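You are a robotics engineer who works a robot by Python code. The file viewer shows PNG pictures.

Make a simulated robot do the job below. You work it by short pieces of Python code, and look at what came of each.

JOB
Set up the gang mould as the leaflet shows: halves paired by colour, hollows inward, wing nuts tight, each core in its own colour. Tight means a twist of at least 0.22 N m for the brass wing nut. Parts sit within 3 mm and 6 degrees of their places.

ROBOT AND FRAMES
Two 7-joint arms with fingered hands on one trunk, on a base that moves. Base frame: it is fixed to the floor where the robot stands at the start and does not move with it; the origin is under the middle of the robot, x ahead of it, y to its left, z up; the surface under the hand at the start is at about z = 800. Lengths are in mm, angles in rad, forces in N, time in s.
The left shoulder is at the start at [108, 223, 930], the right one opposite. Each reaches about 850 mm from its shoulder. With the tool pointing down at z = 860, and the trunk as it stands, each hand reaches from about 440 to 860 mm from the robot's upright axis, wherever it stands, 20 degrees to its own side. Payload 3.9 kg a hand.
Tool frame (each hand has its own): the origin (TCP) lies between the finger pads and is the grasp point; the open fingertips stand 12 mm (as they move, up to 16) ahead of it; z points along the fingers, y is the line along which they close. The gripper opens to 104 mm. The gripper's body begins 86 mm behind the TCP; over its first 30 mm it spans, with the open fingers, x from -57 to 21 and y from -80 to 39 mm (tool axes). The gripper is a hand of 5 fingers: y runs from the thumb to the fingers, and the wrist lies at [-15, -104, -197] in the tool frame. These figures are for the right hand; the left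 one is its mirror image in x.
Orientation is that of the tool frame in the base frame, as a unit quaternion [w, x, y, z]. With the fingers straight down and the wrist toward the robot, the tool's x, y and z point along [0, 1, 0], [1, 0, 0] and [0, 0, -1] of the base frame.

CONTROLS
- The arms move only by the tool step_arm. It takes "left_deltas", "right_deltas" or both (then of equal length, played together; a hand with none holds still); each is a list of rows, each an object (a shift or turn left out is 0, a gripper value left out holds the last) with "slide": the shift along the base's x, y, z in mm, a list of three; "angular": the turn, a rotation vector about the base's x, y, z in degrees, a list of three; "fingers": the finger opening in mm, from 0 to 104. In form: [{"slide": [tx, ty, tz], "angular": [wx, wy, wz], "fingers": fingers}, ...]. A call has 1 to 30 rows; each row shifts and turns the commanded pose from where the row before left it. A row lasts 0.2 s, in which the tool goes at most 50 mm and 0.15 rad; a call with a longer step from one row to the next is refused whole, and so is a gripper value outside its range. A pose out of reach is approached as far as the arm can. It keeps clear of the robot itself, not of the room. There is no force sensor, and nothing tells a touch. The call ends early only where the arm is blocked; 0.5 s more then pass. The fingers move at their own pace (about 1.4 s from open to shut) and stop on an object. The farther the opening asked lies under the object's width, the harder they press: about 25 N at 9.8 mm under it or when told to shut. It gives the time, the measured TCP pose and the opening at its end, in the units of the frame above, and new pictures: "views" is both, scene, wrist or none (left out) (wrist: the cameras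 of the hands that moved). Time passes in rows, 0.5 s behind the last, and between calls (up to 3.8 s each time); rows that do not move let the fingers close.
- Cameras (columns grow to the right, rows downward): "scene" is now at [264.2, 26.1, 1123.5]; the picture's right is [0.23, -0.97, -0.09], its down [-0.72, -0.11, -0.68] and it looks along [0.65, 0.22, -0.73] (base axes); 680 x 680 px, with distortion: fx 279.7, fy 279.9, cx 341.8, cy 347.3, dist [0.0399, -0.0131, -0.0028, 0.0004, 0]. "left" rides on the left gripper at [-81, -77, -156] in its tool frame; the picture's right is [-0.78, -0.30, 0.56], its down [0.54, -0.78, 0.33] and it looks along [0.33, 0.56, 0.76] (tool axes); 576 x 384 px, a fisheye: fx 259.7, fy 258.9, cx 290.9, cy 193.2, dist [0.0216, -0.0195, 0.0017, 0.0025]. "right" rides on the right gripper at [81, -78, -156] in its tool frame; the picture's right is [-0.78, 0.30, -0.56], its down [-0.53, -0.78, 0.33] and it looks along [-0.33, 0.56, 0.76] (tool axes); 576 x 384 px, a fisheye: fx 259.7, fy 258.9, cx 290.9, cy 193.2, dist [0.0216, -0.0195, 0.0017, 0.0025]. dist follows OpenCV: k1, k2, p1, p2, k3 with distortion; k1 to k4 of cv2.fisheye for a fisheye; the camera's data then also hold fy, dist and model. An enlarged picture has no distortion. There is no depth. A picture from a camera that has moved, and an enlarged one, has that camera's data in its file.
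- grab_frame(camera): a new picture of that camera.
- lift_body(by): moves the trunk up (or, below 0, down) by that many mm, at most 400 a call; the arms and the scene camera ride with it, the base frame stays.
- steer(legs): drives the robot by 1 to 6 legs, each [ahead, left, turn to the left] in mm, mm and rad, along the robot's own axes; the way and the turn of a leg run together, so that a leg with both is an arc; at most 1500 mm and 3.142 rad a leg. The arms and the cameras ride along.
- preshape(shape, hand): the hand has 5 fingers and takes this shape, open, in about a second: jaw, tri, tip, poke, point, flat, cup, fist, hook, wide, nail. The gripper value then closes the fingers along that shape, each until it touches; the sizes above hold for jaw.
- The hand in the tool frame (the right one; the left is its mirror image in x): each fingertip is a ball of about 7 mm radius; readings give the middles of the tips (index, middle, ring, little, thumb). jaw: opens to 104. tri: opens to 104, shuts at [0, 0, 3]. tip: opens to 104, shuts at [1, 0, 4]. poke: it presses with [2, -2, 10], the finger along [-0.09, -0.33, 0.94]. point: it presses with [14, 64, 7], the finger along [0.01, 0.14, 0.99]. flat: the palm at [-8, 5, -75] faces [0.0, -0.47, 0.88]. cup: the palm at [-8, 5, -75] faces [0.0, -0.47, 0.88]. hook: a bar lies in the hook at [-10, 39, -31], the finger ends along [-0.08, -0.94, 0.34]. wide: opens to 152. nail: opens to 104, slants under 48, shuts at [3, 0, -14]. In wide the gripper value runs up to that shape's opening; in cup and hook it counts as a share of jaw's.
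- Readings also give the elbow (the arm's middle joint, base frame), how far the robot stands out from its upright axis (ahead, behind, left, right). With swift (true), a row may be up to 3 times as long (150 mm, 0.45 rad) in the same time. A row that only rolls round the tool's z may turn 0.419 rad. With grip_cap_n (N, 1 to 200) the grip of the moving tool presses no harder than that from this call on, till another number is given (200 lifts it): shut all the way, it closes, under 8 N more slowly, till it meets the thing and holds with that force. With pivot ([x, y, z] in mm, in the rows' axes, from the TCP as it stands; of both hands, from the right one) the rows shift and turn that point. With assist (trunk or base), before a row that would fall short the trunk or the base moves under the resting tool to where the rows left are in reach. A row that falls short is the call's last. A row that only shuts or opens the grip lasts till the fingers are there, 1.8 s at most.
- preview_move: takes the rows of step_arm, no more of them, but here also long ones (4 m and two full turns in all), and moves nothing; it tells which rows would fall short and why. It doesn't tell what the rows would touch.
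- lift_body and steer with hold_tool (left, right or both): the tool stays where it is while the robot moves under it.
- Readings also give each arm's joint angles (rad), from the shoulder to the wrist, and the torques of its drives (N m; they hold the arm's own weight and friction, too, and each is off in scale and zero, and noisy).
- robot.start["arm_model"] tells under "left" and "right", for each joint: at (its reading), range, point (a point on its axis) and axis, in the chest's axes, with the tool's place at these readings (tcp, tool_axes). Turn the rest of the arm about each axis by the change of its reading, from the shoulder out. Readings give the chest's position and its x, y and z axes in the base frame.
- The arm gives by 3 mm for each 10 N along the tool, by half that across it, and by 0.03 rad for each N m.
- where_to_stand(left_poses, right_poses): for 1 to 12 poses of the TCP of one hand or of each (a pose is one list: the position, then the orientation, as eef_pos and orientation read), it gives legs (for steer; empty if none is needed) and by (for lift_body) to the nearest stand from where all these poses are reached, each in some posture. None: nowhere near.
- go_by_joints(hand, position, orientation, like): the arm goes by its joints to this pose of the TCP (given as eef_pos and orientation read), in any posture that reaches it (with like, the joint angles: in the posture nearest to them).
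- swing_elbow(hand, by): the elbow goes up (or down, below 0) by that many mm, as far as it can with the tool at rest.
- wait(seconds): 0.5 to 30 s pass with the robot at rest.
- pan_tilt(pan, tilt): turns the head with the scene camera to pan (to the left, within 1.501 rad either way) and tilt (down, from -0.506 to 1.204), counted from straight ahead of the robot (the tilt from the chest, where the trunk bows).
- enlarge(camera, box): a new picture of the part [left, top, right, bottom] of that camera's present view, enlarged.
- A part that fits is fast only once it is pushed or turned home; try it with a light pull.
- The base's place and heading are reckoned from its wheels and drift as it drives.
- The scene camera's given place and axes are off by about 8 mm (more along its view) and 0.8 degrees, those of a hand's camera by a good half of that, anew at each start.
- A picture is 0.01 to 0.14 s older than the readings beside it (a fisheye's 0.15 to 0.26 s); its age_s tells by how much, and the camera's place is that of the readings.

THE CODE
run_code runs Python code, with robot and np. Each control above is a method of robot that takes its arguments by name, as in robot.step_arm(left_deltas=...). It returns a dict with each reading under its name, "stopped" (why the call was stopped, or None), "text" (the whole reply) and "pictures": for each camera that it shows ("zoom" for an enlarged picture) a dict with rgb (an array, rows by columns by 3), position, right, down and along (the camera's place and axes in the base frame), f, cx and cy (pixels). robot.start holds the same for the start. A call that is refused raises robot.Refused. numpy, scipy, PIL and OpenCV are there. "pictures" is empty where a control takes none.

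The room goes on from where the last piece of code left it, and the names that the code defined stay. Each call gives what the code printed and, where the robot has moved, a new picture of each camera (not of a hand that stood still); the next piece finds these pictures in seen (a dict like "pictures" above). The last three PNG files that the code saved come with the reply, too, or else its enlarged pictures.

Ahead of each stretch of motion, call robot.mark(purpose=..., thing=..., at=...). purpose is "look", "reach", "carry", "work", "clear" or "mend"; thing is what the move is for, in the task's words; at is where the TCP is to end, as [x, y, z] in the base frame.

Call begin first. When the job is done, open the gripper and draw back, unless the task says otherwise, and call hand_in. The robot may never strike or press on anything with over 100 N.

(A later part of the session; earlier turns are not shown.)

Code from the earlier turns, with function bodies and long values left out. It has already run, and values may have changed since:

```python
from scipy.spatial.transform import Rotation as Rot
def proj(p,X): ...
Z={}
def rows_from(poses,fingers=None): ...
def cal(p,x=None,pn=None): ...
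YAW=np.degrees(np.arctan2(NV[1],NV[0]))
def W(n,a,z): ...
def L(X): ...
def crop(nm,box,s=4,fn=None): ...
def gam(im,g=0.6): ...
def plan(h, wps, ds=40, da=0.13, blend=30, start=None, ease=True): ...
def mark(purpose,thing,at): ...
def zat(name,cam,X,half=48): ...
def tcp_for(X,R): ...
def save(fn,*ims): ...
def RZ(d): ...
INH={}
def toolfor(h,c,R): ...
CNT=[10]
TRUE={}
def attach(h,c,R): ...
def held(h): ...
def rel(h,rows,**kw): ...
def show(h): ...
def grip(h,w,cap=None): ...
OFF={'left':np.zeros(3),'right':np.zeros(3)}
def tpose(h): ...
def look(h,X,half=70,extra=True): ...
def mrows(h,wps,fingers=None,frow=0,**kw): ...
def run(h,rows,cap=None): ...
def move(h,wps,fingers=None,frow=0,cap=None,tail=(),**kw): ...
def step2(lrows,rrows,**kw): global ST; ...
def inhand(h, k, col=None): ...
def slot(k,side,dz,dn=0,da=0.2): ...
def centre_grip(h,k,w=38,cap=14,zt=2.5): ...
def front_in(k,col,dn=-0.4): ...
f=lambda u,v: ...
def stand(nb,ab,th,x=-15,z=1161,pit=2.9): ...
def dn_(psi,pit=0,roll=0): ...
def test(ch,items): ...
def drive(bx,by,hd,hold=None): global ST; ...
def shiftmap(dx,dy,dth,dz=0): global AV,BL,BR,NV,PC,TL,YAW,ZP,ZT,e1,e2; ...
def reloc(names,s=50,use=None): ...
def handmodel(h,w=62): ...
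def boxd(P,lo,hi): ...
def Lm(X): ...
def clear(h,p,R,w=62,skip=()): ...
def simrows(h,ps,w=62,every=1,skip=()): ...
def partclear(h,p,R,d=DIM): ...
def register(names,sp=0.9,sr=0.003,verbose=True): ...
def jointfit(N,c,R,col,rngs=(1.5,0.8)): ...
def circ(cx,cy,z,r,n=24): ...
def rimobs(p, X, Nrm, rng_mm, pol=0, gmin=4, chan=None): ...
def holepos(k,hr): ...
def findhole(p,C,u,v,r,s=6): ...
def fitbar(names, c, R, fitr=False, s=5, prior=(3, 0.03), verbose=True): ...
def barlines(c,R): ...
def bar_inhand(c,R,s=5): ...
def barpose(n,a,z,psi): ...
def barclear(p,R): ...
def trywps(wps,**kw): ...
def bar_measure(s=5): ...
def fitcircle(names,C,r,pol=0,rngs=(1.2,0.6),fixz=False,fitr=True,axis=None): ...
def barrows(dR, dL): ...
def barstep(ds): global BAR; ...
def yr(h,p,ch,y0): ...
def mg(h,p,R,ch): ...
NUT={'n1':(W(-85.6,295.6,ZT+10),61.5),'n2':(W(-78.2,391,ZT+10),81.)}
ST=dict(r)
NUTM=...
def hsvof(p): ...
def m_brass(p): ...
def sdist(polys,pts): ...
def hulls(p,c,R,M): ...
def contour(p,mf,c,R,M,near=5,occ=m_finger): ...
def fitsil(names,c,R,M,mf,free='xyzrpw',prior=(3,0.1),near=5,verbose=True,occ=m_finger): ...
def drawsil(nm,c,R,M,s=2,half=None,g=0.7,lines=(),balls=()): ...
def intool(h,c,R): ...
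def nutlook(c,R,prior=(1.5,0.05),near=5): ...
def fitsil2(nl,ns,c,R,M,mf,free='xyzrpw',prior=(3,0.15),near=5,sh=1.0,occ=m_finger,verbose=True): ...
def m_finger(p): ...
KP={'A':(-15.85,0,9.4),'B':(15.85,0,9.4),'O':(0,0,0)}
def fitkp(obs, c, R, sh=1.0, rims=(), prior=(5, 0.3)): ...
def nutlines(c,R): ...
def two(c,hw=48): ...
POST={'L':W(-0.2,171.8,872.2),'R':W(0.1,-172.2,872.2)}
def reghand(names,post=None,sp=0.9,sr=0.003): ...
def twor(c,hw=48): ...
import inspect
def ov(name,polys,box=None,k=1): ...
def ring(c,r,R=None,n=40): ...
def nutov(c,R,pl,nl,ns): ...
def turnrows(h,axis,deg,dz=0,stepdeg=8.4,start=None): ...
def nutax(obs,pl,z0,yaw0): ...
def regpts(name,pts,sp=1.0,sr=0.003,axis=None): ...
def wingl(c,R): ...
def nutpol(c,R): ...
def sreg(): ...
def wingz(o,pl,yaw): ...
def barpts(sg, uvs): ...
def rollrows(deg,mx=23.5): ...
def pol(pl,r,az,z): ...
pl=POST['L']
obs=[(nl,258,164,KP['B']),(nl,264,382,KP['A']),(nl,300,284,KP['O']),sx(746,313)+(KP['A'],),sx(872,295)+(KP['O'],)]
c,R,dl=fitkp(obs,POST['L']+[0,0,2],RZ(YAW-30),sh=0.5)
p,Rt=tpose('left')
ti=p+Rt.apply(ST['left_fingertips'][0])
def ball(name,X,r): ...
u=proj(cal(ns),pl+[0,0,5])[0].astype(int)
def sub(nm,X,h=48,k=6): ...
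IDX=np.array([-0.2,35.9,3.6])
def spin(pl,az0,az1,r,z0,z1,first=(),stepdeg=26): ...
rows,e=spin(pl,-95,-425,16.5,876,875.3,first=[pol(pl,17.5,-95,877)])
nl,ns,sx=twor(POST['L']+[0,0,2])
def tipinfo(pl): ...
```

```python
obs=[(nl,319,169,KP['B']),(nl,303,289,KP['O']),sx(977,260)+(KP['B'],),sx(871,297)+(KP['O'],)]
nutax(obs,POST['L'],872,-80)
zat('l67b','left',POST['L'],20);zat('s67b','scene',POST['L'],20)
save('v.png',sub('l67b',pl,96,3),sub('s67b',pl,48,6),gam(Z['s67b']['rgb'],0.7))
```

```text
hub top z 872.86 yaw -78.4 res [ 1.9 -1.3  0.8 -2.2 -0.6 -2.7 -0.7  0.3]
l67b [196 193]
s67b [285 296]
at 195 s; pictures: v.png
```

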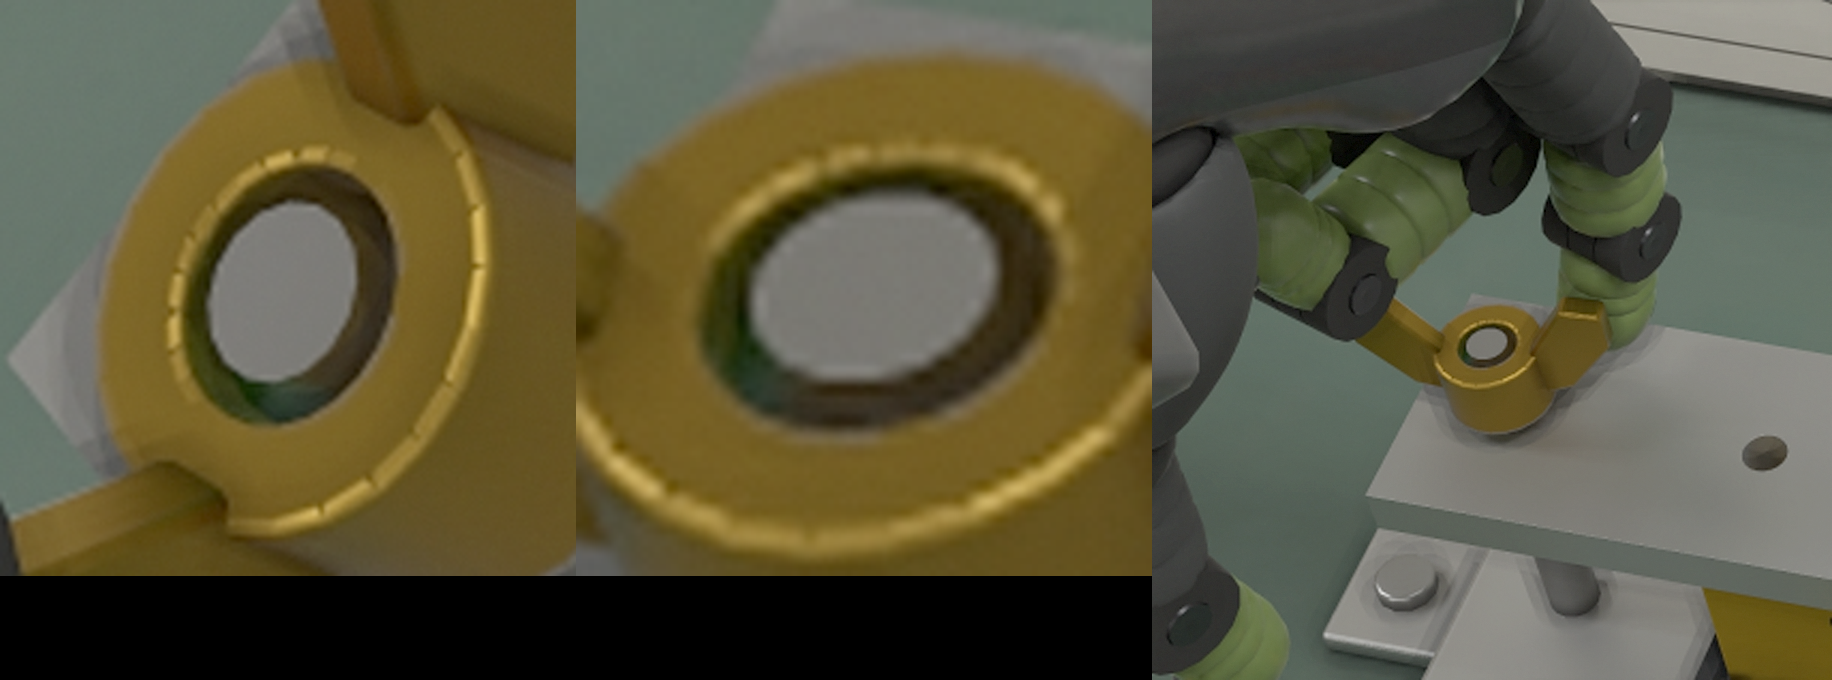

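```python
TRUE.pop('left',None);OFF['left']=np.array([0.5,0.5,0.5]);IDX=np.array([-0.4,37.3,3.9])
p,Rt=tpose('left');d=L(p+Rt.apply(IDX))-L(pl);print(np.hypot(d[0],d[1]),np.degrees(np.arctan2(d[1],d[0])),d[2]+pl[2])
rows,e=spin(pl,-62,-62-720,16.0,874.8,872.4)
mark('work','wing nut',e);run('left',rows)
print(ST['left_joint torques'])
nl,ns,sx=twor(POST['L']+[0,0,2]);tipinfo(pl)
def closeup(pl):
    t=CNT[0];zat(f'l{t}b','left',pl,20);zat(f's{t}b','scene',pl,20)
    save('v.png',sub(f'l{t}b',pl,96,3),sub(f's{t}b',pl,48,6),gam(Z[f's{t}b']['rgb'],0.7))
closeup(pl)
```

```text
16.96763308043398 -59.07692519104698 874.0339973514804
left t 201.2 L [-25.69 170.27 875.1 ] read-cmd [ 2.31 -0.31 -0.7 ] [ 0.06 -0.1  -0.13] w 61.0 [0.1, 40.0, 4.2] [-0.3, -36.7, 2.7] q [ 1.64  1.44 -1.9   2.18  0.96 -0.77  0.72] chest [-23.2, -101.6, 1160.8] 
[7.79, -0.79, 8.92, 2.47, 0.01, 0.57, -0.04]
  reghand pts 47 holes 12 [ 0.38 -1.33  0.44  0.38 -0.54 -0.28] med 0.08
  reg scene pts 53 edges 122 corr [ 0.12 -0.74  0.6  -0.1  -0.09  0.14] med 0.12
tip r 19.9 az -52.3 z 871.3 OFF [ 2.32 -0.9  -0.36]
l68b [192 192]
s68b [295 297]
at 201 s; pictures: scene, n68.png, v.png
```

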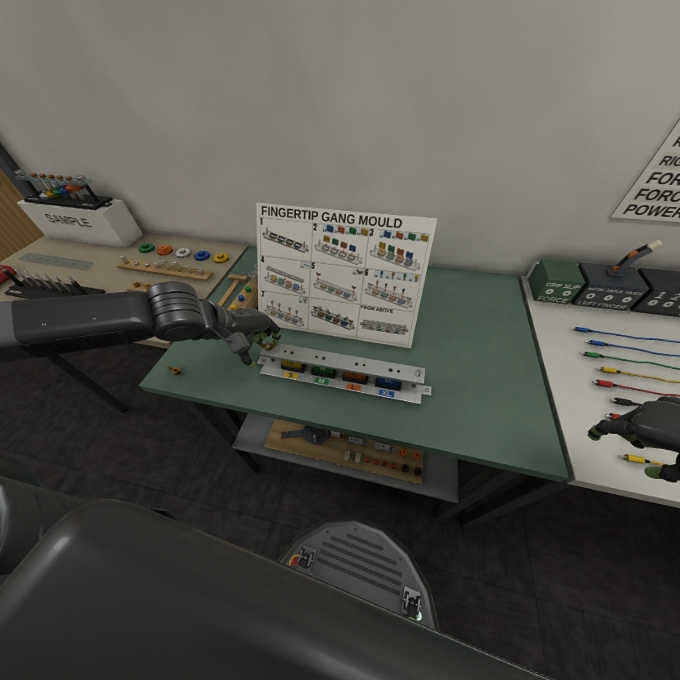

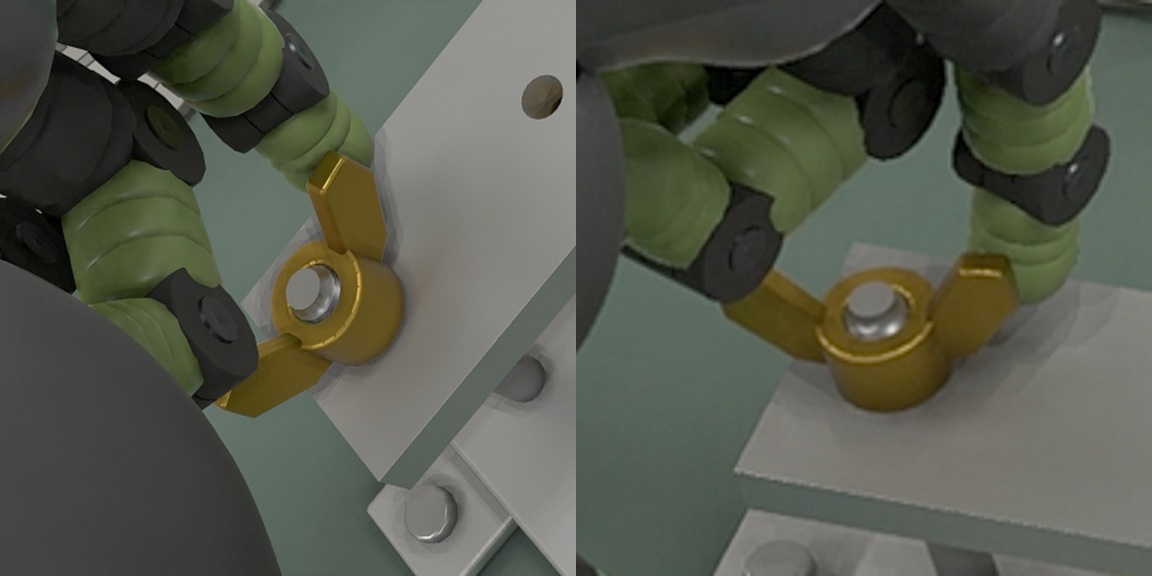

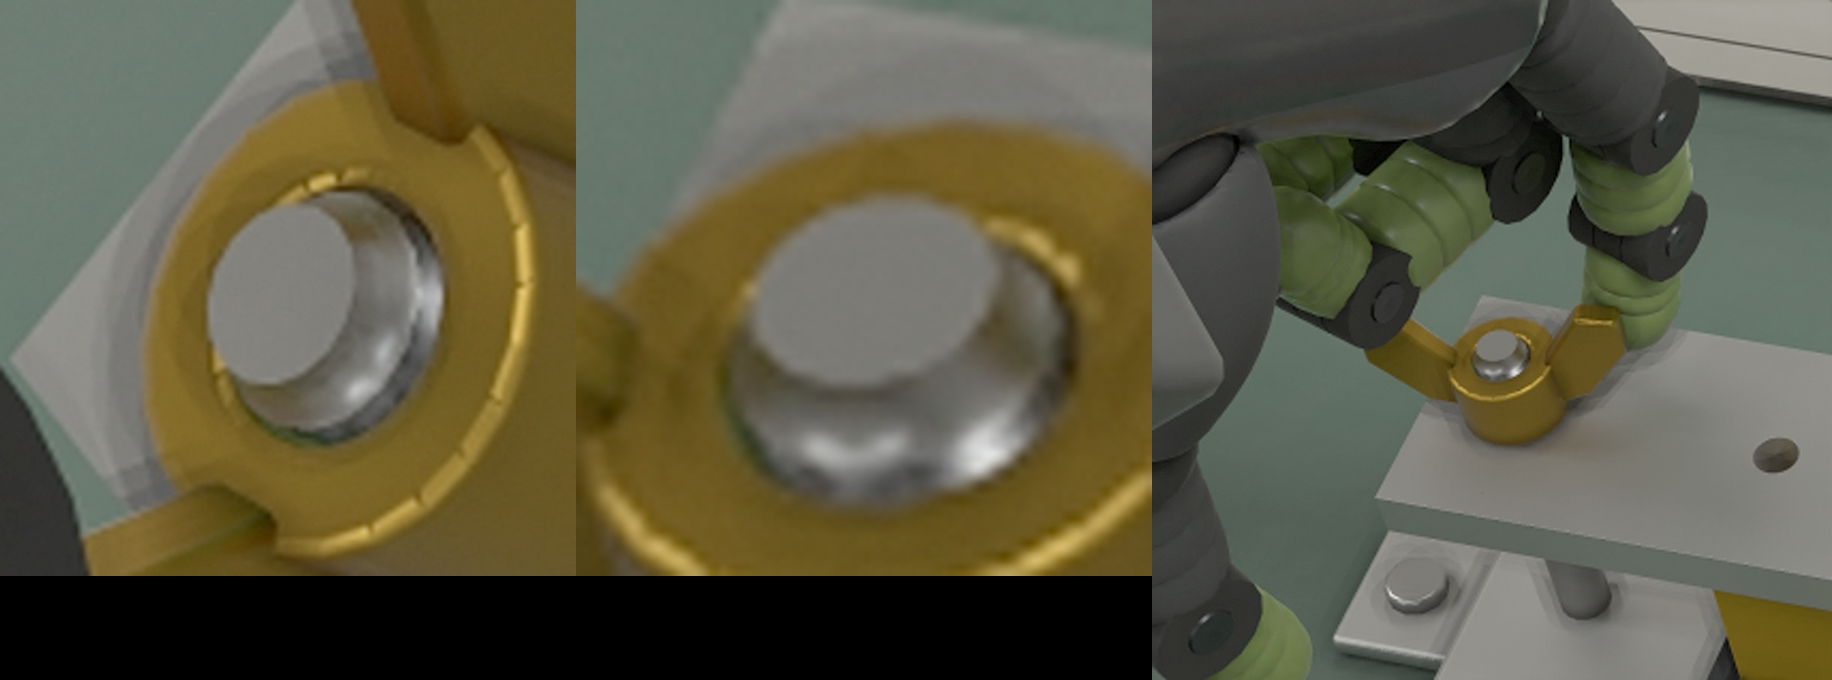

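```python
print(NUT)
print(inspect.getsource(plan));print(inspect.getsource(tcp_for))
c2,Rn2=NUT['n2'][:2] if isinstance(NUT['n2'],(tuple,list)) else (NUT['n2'],None)
zat('s68n','scene',c2,25)
try:
    c2b,Rn2b=fitsil(['s68n'],c2,Rn2,NUTM,m_brass,free='xyw')
except Exception as e: print(e)
save('v.png',ov('s68n',nutpol(c2,Rn2)),ov('s68n',nutpol(c2b,Rn2b)))
```

```text
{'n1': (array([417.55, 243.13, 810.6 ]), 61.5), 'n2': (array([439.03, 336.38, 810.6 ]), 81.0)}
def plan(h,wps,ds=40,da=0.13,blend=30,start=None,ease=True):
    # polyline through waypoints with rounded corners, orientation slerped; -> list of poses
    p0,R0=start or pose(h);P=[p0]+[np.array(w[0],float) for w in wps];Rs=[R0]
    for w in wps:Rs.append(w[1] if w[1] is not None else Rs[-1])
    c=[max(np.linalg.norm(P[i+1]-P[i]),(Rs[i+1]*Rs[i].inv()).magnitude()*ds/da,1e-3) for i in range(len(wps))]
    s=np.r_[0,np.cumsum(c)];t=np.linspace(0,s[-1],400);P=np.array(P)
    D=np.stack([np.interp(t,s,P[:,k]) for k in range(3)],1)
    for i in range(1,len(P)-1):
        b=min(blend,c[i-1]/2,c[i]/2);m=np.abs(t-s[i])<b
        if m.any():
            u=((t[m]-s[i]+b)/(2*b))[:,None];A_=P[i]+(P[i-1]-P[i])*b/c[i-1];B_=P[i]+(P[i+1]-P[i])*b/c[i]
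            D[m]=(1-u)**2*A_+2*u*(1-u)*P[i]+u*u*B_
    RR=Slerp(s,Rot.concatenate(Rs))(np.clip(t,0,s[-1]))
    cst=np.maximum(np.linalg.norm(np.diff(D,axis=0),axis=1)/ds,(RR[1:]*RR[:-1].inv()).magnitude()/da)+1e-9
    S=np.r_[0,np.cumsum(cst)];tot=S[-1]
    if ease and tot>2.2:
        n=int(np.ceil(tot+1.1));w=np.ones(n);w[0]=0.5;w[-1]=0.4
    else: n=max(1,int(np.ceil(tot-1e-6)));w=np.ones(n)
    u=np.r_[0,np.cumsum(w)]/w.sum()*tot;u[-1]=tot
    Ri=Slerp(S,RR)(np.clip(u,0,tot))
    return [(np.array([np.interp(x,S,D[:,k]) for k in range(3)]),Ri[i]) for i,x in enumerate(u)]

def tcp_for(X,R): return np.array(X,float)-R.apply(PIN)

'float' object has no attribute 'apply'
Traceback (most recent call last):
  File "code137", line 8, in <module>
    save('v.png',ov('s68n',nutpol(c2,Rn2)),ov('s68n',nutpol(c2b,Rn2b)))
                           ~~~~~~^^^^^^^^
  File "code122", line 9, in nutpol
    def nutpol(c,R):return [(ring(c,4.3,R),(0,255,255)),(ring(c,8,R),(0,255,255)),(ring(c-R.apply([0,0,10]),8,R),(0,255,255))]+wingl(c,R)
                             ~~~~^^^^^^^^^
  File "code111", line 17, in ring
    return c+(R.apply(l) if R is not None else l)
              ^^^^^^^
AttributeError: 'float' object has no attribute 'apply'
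at 201 s; pictures: 842_zoom.png
```

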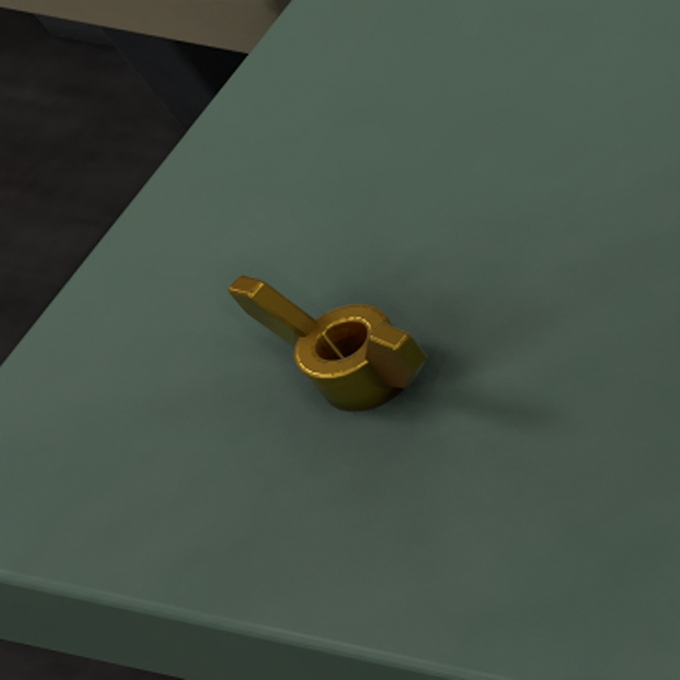

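```python
c2,y2=NUT['n2'];Rn2=RZ(YAW+y2)
c2b,Rn2b=fitsil(['s68n'],c2,Rn2,NUTM,m_brass,free='xyw')
print(L(c2))
save('v.png',ov('s68n',nutpol(c2,Rn2)),ov('s68n',nutpol(c2b,Rn2b)))
TRUE.pop('left',None);OFF['left']=np.array([0.5,0.0,0.5])
rows,e=spin(pl,-60,-175,16.0,872.4,872.2)
p,Rt=tpose('left');Rg=dn_(-9)
ps=plan('left',[(e+[0,0,32],Rt),(c2+[0,0,75],Rg),(c2+[0,0,32],Rg)],start=(e,Rt),blend=25)
r2=rows_from(ps);r2[3]['fingers']=30.0
print(len(rows),len(r2),robot.preview_move(left_deltas=rows+r2)['text'])
simrows('left',ps,w=58)
```

```text
sil n [198] med px 0.84 L [-77.9  391.12 810.6 ] rpy [ 0.    0.   83.86]
[-78.2 391.  810.6]
5 8 every row is in reach
left fingertips at the last pose, as now bent (base frame): [[476.0, 325.0, 837.0], [438.0, 347.0, 888.0], [440.0, 363.0, 896.0], [441.0, 374.0, 903.0], [404.0, 349.0, 838.0]]
[-51. 184. 876.] q [ 1.64  1.54 -1.91  2.24  0.97 -0.76  0.67] m 0.27 {'postL': 5, 'bar': 6, 'moulds': 31}
[-51. 184. 896.] q [ 1.67  1.56 -1.88  2.26  1.04 -0.81  0.63] m 0.25 {'postL': 17, 'bar': 26, 'moulds': 45}
[-55. 217. 904.] q [ 1.7   1.65 -1.86  2.24  1.14 -0.82  0.5 ] m 0.28 {'postL': 37, 'bar': 39, 'moulds': 76}
[-60. 256. 900.] q [ 1.69  1.73 -1.86  2.18  1.22 -0.78  0.37] m 0.33 {'bar': 63, 'postL': 69, 'table': 89}
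[-66. 294. 896.] q [ 1.68  1.8  -1.86  2.11  1.3  -0.75  0.24] m 0.4 {'table': 84, 'rack': 91, 'bar': 98}
[-71. 333. 892.] q [ 1.68  1.85 -1.85  2.04  1.39 -0.73  0.1 ] m 0.48 {'table': 80, 'rack': 93, 'cores': 100}
[-76. 372. 888.] q [ 1.68  1.88 -1.86  1.95  1.49 -0.72 -0.03] m 0.57 {'table': 76, 'rack': 97, 'cores': 107}
[-78. 391. 858.] q [ 1.66  1.87 -1.94  1.87  1.52 -0.62 -0.09] m 0.63 {'table': 47, 'rack': 93, 'cores': 108}
[-78. 391. 843.] q [ 1.65  1.85 -1.98  1.85  1.51 -0.56 -0.09] m 0.58 {'table': 31, 'rack': 89, 'cores': 106}
at 201 s; pictures: scene, v.png
```

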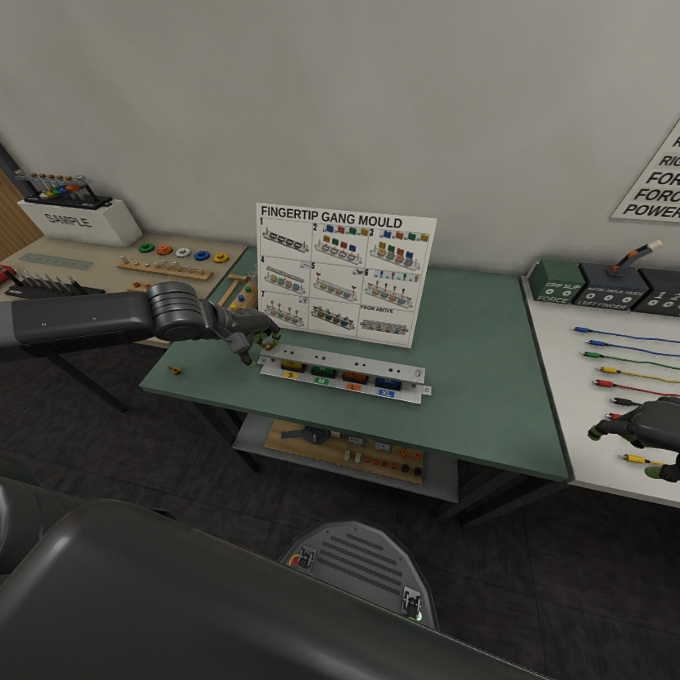

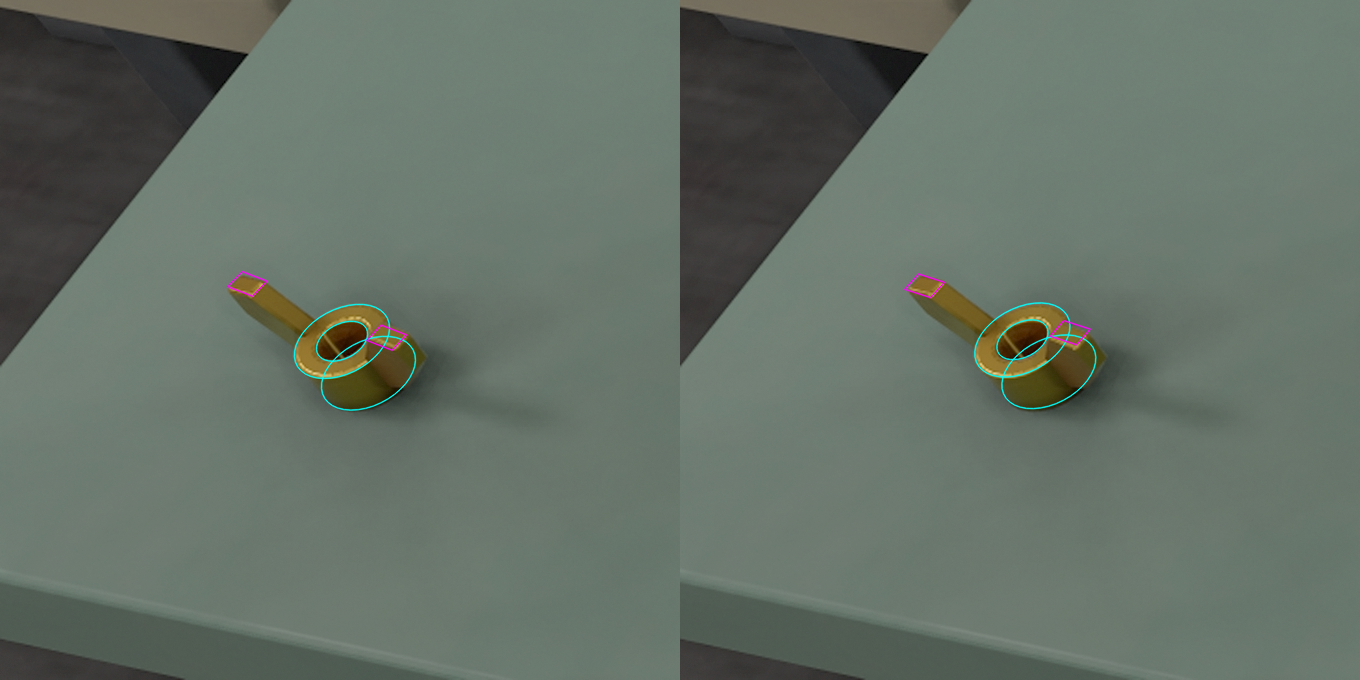

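```python
mark('work','wing nut',e);run('left',rows);print(ST['left_joint torques'])
nl,ns,sx=twor(POST['L']+[0,0,2]);tipinfo(pl);closeup(pl)
```

```text
left t 202.8 L [-50.99 183.16 874.1 ] read-cmd [ 0.51 -0.38 -1.5 ] [-0.04 -0.16 -0.39] w 54.8 [-1.1, 34.0, 4.1] [-0.3, -36.7, 2.7] q [ 1.62  1.54 -1.9   2.25  0.96 -0.76  0.67] chest [-23.5, -101.6, 1160.8] 
[7.39, 1.87, 8.34, 0.71, -0.37, 0.11, -0.07]
  reghand pts 41 holes 13 [ 0.54 -0.36 -0.32  1.12 -0.45 -1.73] med 0.07
  reg scene pts 53 edges 123 corr [ 0.22 -0.77  0.53 -0.09 -0.1   0.12] med 0.14
tip r 20.8 az -172.3 z 871.0 OFF [-1.04 -1.46 -0.61]
l69b [191 194]
s69b [295 296]
at 203 s; pictures: scene, left, n69.png, v.png
```

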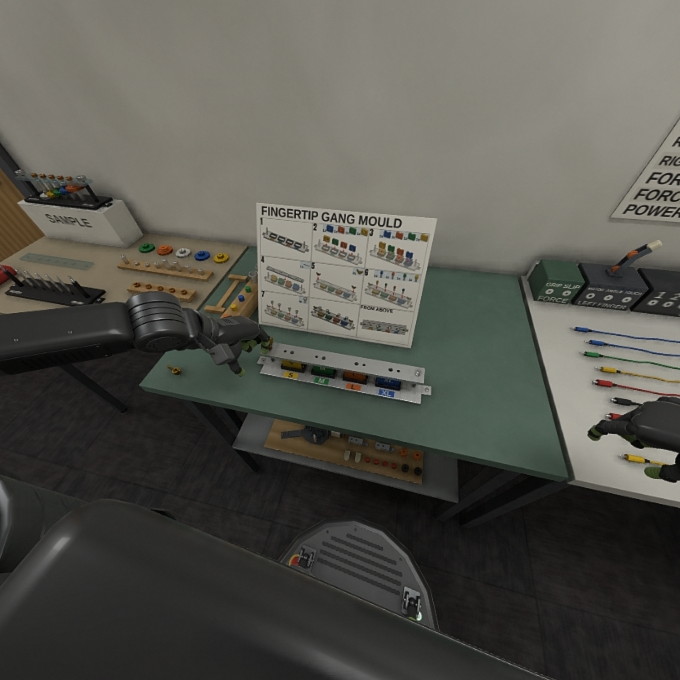

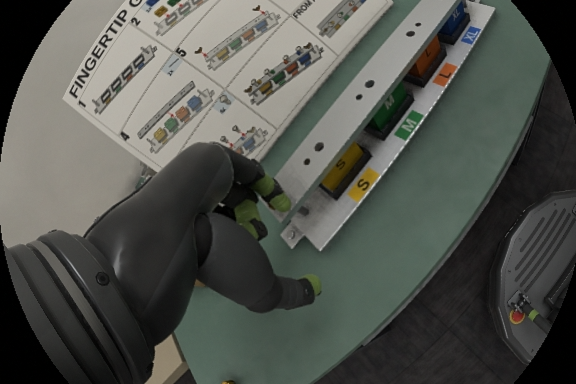

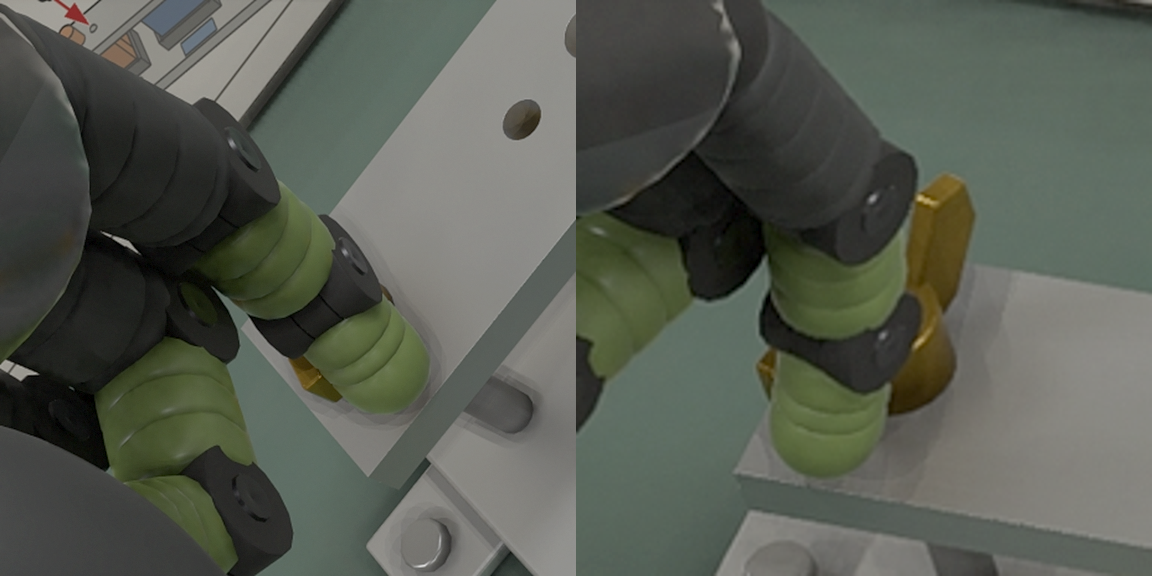

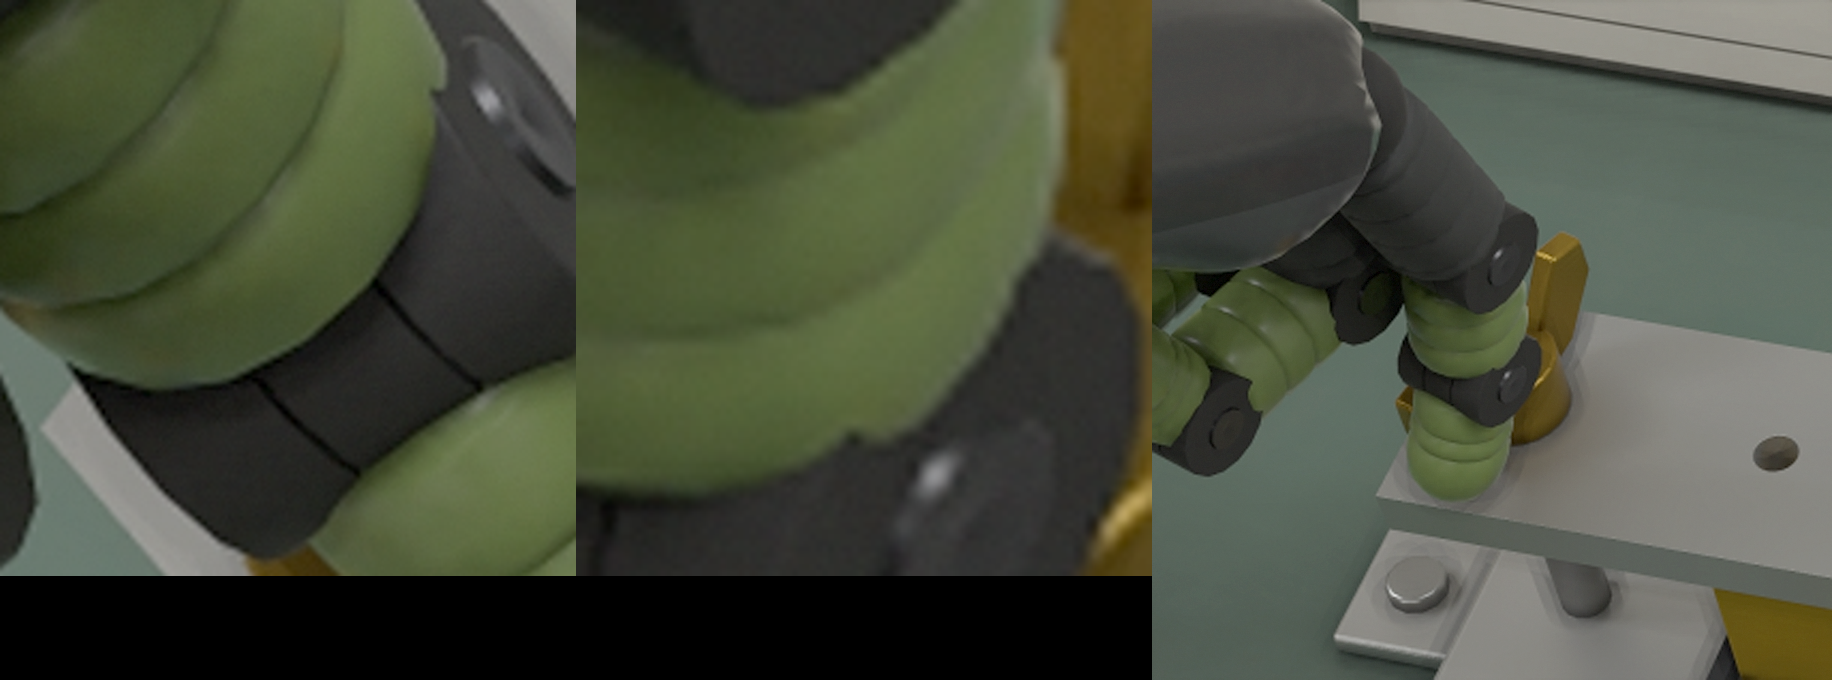

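```python
TRUE.pop('left',None);OFF['left']=np.array([0.0,0.0,0.0])
p,Rt=tpose('left');Rg=dn_(-9)
ps=plan('left',[(p+[0,0,34],Rt),(c2+[0,0,80],Rg),(c2+[0,0,30],Rg)],start=(p,Rt),blend=18)
r2=rows_from(ps);r2[2]['fingers']=30.0
print([L(x[0]).round() for x in ps])
mark('reach','wing nut',c2+[0,0,2]);run('left',r2)
nl,ns,sx=twor(c2)
zat('s70L','scene',POST['L'],20)
```

```text
[array([-52., 183., 876.]), array([-52., 183., 893.]), array([-55., 210., 907.]), array([-59., 245., 904.]), array([-64., 280., 901.]), array([-68., 315., 898.]), array([-73., 350., 894.]), array([-77., 384., 888.]), array([-78., 391., 855.]), array([-78., 391., 841.])]
left t 205.3 L [-75.54 391.32 838.  ] read-cmd [ 2.67 -0.08 -2.6 ] [-0.02 -0.16 -0.45] w 30.1 [0.2, 22.6, 3.4] [-0.8, -23.0, 3.2] q [ 1.67  1.84 -2.01  1.85  1.51 -0.55 -0.1 ] chest [-24.1, -100.5, 1161.2] 
  reghand pts 8 holes 4 [ 0.81  0.65  1.62  0.14  0.31 -0.55] med 0.06
  reg scene pts 47 edges 95 corr [ 0.17 -0.67  0.4  -0.16 -0.07  0.15] med 0.11
at 205 s; pictures: scene, left, n70.png
```

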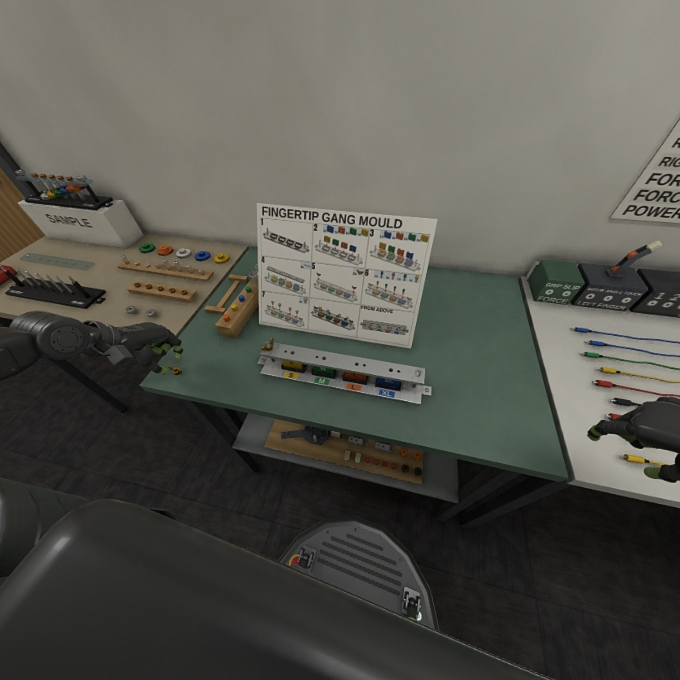

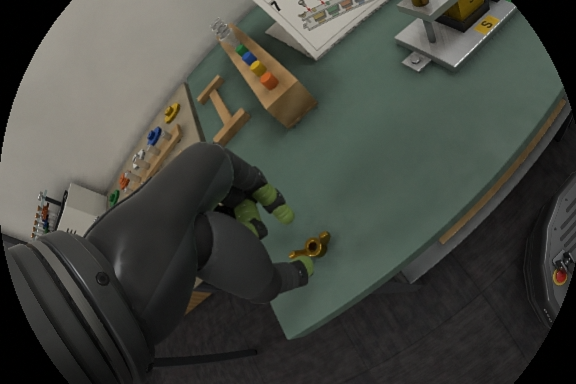

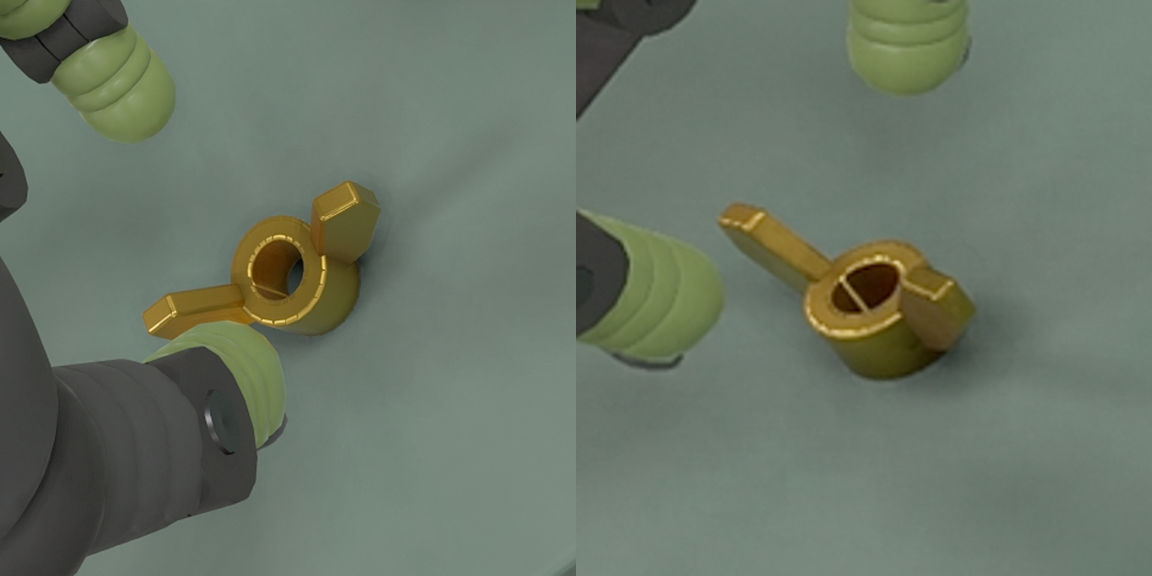

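```python
obs=[(nl,335,201,KP['A']),(nl,159,311,KP['B']),(nl,277,268,KP['O']),sx(742,213)+(KP['B'],),sx(926,283)+(KP['A'],),sx(865,288)+(KP['O'],)]
c,R,dl=fitkp(obs,c2,Rn2,sh=0.7)
p,Rt=tpose('left');print('true tcp',L(p),OFF['left'],'nut-tcp',L(c+dl)-L(p))
ti=p+Rt.apply(ST['left_fingertips'][0]);th=p+Rt.apply(ST['left_fingertips'][4])
u=proj(cal(ns),c2+[0,0,15])[0].astype(int)
save('v.png',ov(nl,nutpol(c+dl,R)+[(ball(nl,ti,7),(255,0,0)),(ball(nl,th,7),(255,0,0))]),ov(ns,nutpol(c,R)+[(ball(ns,ti,7),(255,0,0)),(ball(ns,th,7),(255,0,0))],(u[0]-96,u[1]-96,u[0]+96,u[1]+96),3),gam(Z['s70L']['rgb'],0.7))
```

```text
kp res 0.7 L [-78.16 391.06 810.5 ] tilt n,a [-0.14  0.1 ] yaw 81.5 dl [-0.18 -0.17 -0.27]
true tcp [-76.06 391.15 838.23] [ 2.14 -0.17 -2.37] nut-tcp [ -2.26  -0.29 -28.  ]
at 205 s; pictures: v.png
```

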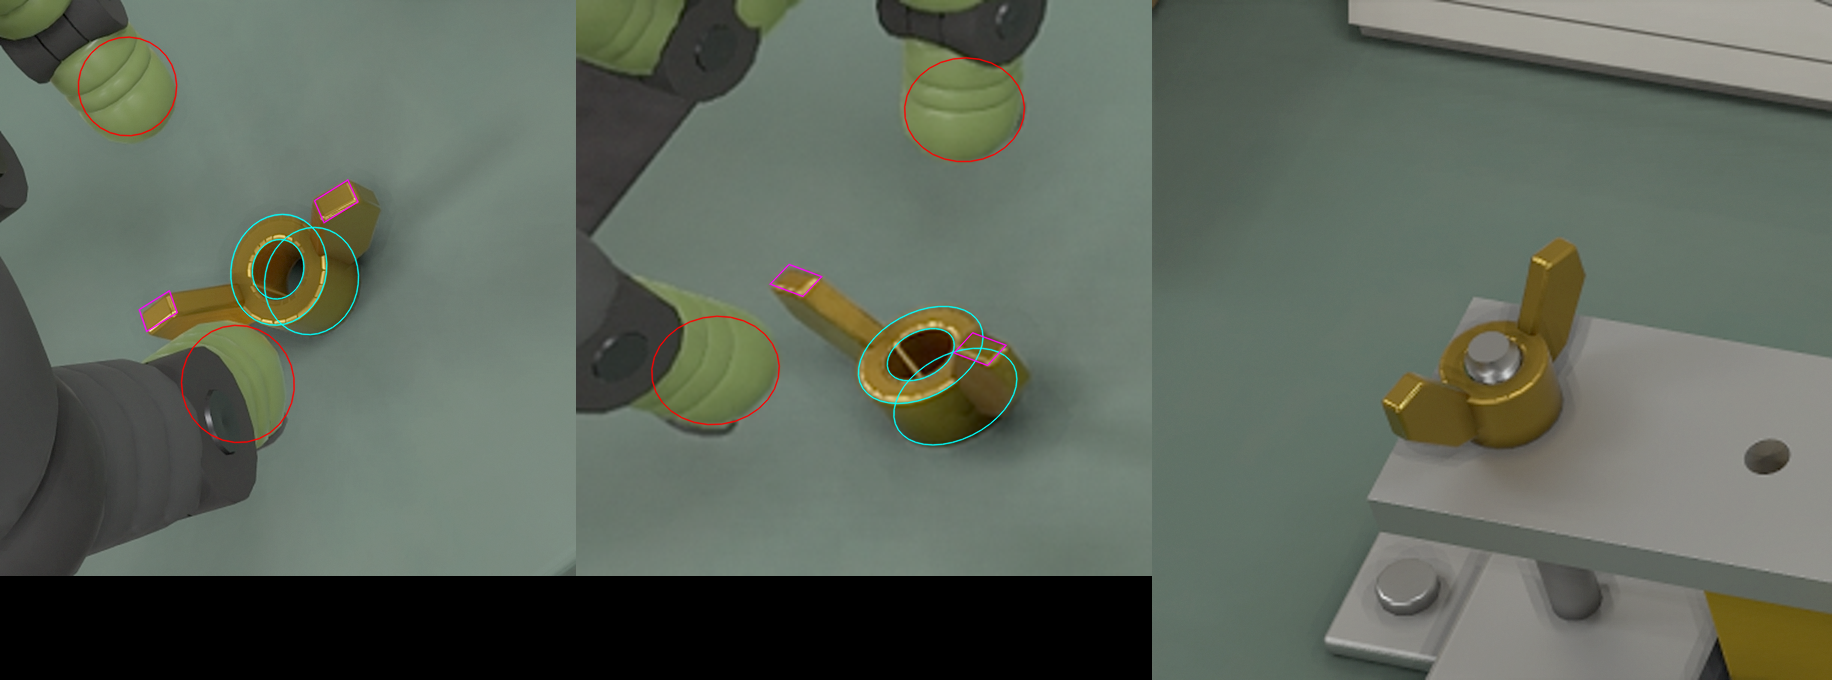

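```python
rel('left',[(-2.2,0.1,-11),(0,0,-10),(0,0,-4.6),(0,0,0)])
grip('left',3,16)
nl,ns,sx=twor(c2)
```

```text
left t 206.2 L [-79.23 392.29 813.4 ] read-cmd [ 1.34  1.   -1.6 ] [-0.02 -0.16 -0.29] w 30.0 [0.2, 22.6, 3.4] [-0.8, -23.0, 3.2] q [ 1.64  1.82 -2.07  1.82  1.5  -0.46 -0.09] chest [-24.1, -100.5, 1161.2] 
left t 207.5 L [-79.42 392.26 813.5 ] read-cmd [ 1.14  1.   -1.5 ] [-0.02 -0.16 -0.29] w 13.8 [-0.4, 12.5, 3.0] [-0.4, -10.8, 1.6] q [ 1.64  1.82 -2.07  1.82  1.5  -0.46 -0.09] chest [-24.1, -100.5, 1161.2] 
  reghand pts 5 holes 2 [ 3.2  -0.56  1.63  0.25  0.1  -1.29] med 0.06
  reg scene pts 47 edges 93 corr [ 0.25 -0.65  0.4  -0.15 -0.05  0.06] med 0.1
at 207 s; pictures: scene, left, n71.png
```

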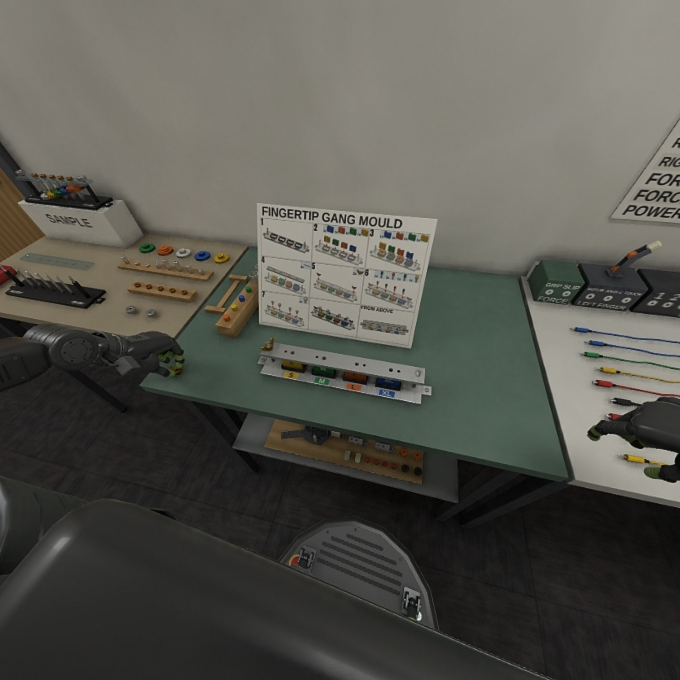

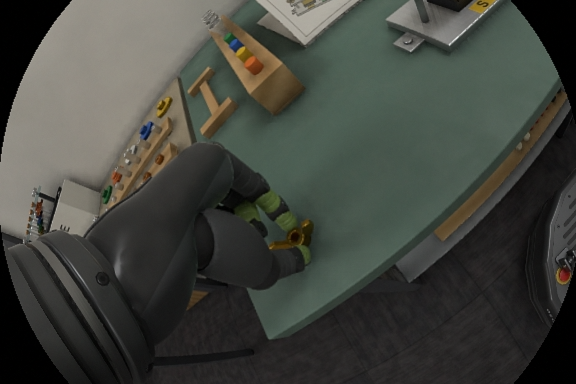

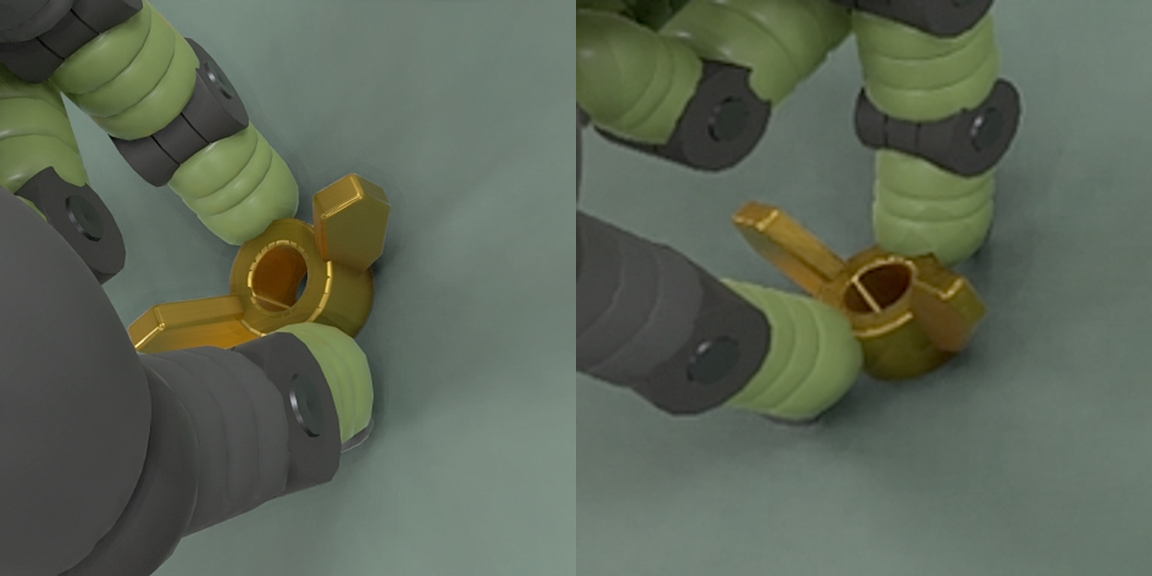

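```python
obs=[(nl,337,194,KP['A']),(nl,146,324,KP['B']),(nl,279,276,KP['O']),sx(757,212)+(KP['B'],),sx(940,282)+(KP['A'],),sx(879,288)+(KP['O'],)]
c,R,dl=fitkp(obs,c2,Rn2,sh=0.7)
attach('left',c+dl,R);print(INH['left'][0],(INH['left'][1]*Rot.from_euler('x',180,degrees=True)).as_euler('xyz',degrees=True))
pr=POST['R']
for psi in (-9,-25):
    pT,RT=toolfor('left',pr+[0,0,15],RZ(YAW+psi+90))
    p,Rt=tpose('left')
    ps=plan('left',[(p+[0,0,45],Rt),(W(-60,300,912),None),(W(-20,-120,912),RT),(pT+[0,0,12],RT),(pT,RT)],start=(p,Rt),blend=35,ds=45)
    print(len(ps),robot.preview_move(left_deltas=rows_from(ps))['text'][:100]);simrows('left',ps,w=14,every=2)
```

```text
kp res 1.3 L [-76.03 391.83 808.08] tilt n,a [ 0.84 -0.55] yaw 82.1 dl [0.05 0.78 0.47]
[1.62 3.49 5.98] [ 1.19  0.39 -1.51]
17 every row is in reach
left fingertips at the last pose, as now bent (base frame): [[441.0, -237.0, 8
[-80. 392. 815.] q [ 1.64  1.81 -2.07  1.82  1.51 -0.46 -0.1 ] m 0.49 {'table': 3, 'rack': 108, 'cores': 122}
[-76. 372. 871.] q [ 1.67  1.87 -1.91  1.94  1.45 -0.66  0.  ] m 0.58 {'table': 59, 'rack': 111, 'cores': 123}
[-61. 297. 908.] q [ 1.7   1.79 -1.83  2.13  1.24 -0.81  0.37] m 0.38 {'table': 96, 'rack': 111, 'bar': 113}
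[-52. 213. 912.] q [ 1.7   1.62 -1.85  2.28  1.   -0.91  0.77] m 0.23 {'bar': 51, 'postL': 53, 'moulds': 87}
[-44. 128. 912.] q [ 1.69  1.35 -1.86  2.35  0.83 -1.05  1.13] m 0.16 {'bar': 43, 'moulds': 52, 'postL': 54}
[-36.  43. 912.] q [ 1.67  1.04 -1.84  2.34  0.77 -1.21  1.39] m 0.17 {'bar': 42, 'moulds': 50, 'table': 100}
[-27. -41. 912.] q [ 1.64  0.73 -1.8   2.24  0.78 -1.33  1.56] m 0.27 {'bar': 42, 'moulds': 50, 'table': 100}
[ -17. -126.  911.] q [ 1.62  0.45 -1.76  2.06  0.81 -1.4   1.64] m 0.45 {'bar': 41, 'postR': 46, 'moulds': 49}
[  -4. -173.  893.] q [ 1.58  0.3  -1.77  1.89  0.79 -1.38  1.64] m 0.62 {'postR': 11, 'bar': 23, 'moulds': 42}
17 every row is in reach
left fingertips at the last pose, as now bent (base frame): [[439.0, -239.0, 8
[-80. 392. 815.] q [ 1.64  1.81 -2.07  1.82  1.51 -0.46 -0.1 ] m 0.49 {'table': 3, 'rack': 108, 'cores': 122}
[-76. 372. 871.] q [ 1.67  1.87 -1.91  1.94  1.45 -0.66  0.  ] m 0.58 {'table': 59, 'rack': 111, 'cores': 123}
[-61. 298. 908.] q [ 1.7   1.79 -1.83  2.13  1.24 -0.8   0.36] m 0.38 {'table': 96, 'rack': 111, 'bar': 114}
[-52. 213. 912.] q [ 1.7   1.63 -1.85  2.26  1.05 -0.87  0.67] m 0.25 {'bar': 51, 'postL': 53, 'moulds': 86}
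[-44. 129. 912.] q [ 1.69  1.38 -1.86  2.33  0.9  -0.96  0.96] m 0.18 {'bar': 43, 'moulds': 52, 'postL': 55}
[-36.  44. 912.] q [ 1.67  1.1  -1.84  2.32  0.83 -1.06  1.18] m 0.19 {'bar': 42, 'moulds': 50, 'table': 100}
[-28. -41. 912.] q [ 1.65  0.81 -1.8   2.23  0.81 -1.14  1.31] m 0.28 {'bar': 42, 'moulds': 50, 'table': 100}
[ -18. -125.  911.] q [ 1.63  0.54 -1.77  2.07  0.83 -1.17  1.35] m 0.44 {'bar': 41, 'postR': 44, 'moulds': 49}
[  -4. -172.  893.] q [ 1.59  0.38 -1.77  1.92  0.81 -1.16  1.37] m 0.6 {'postR': 11, 'bar': 23, 'moulds': 39}
at 207 s; pictures: scene
```

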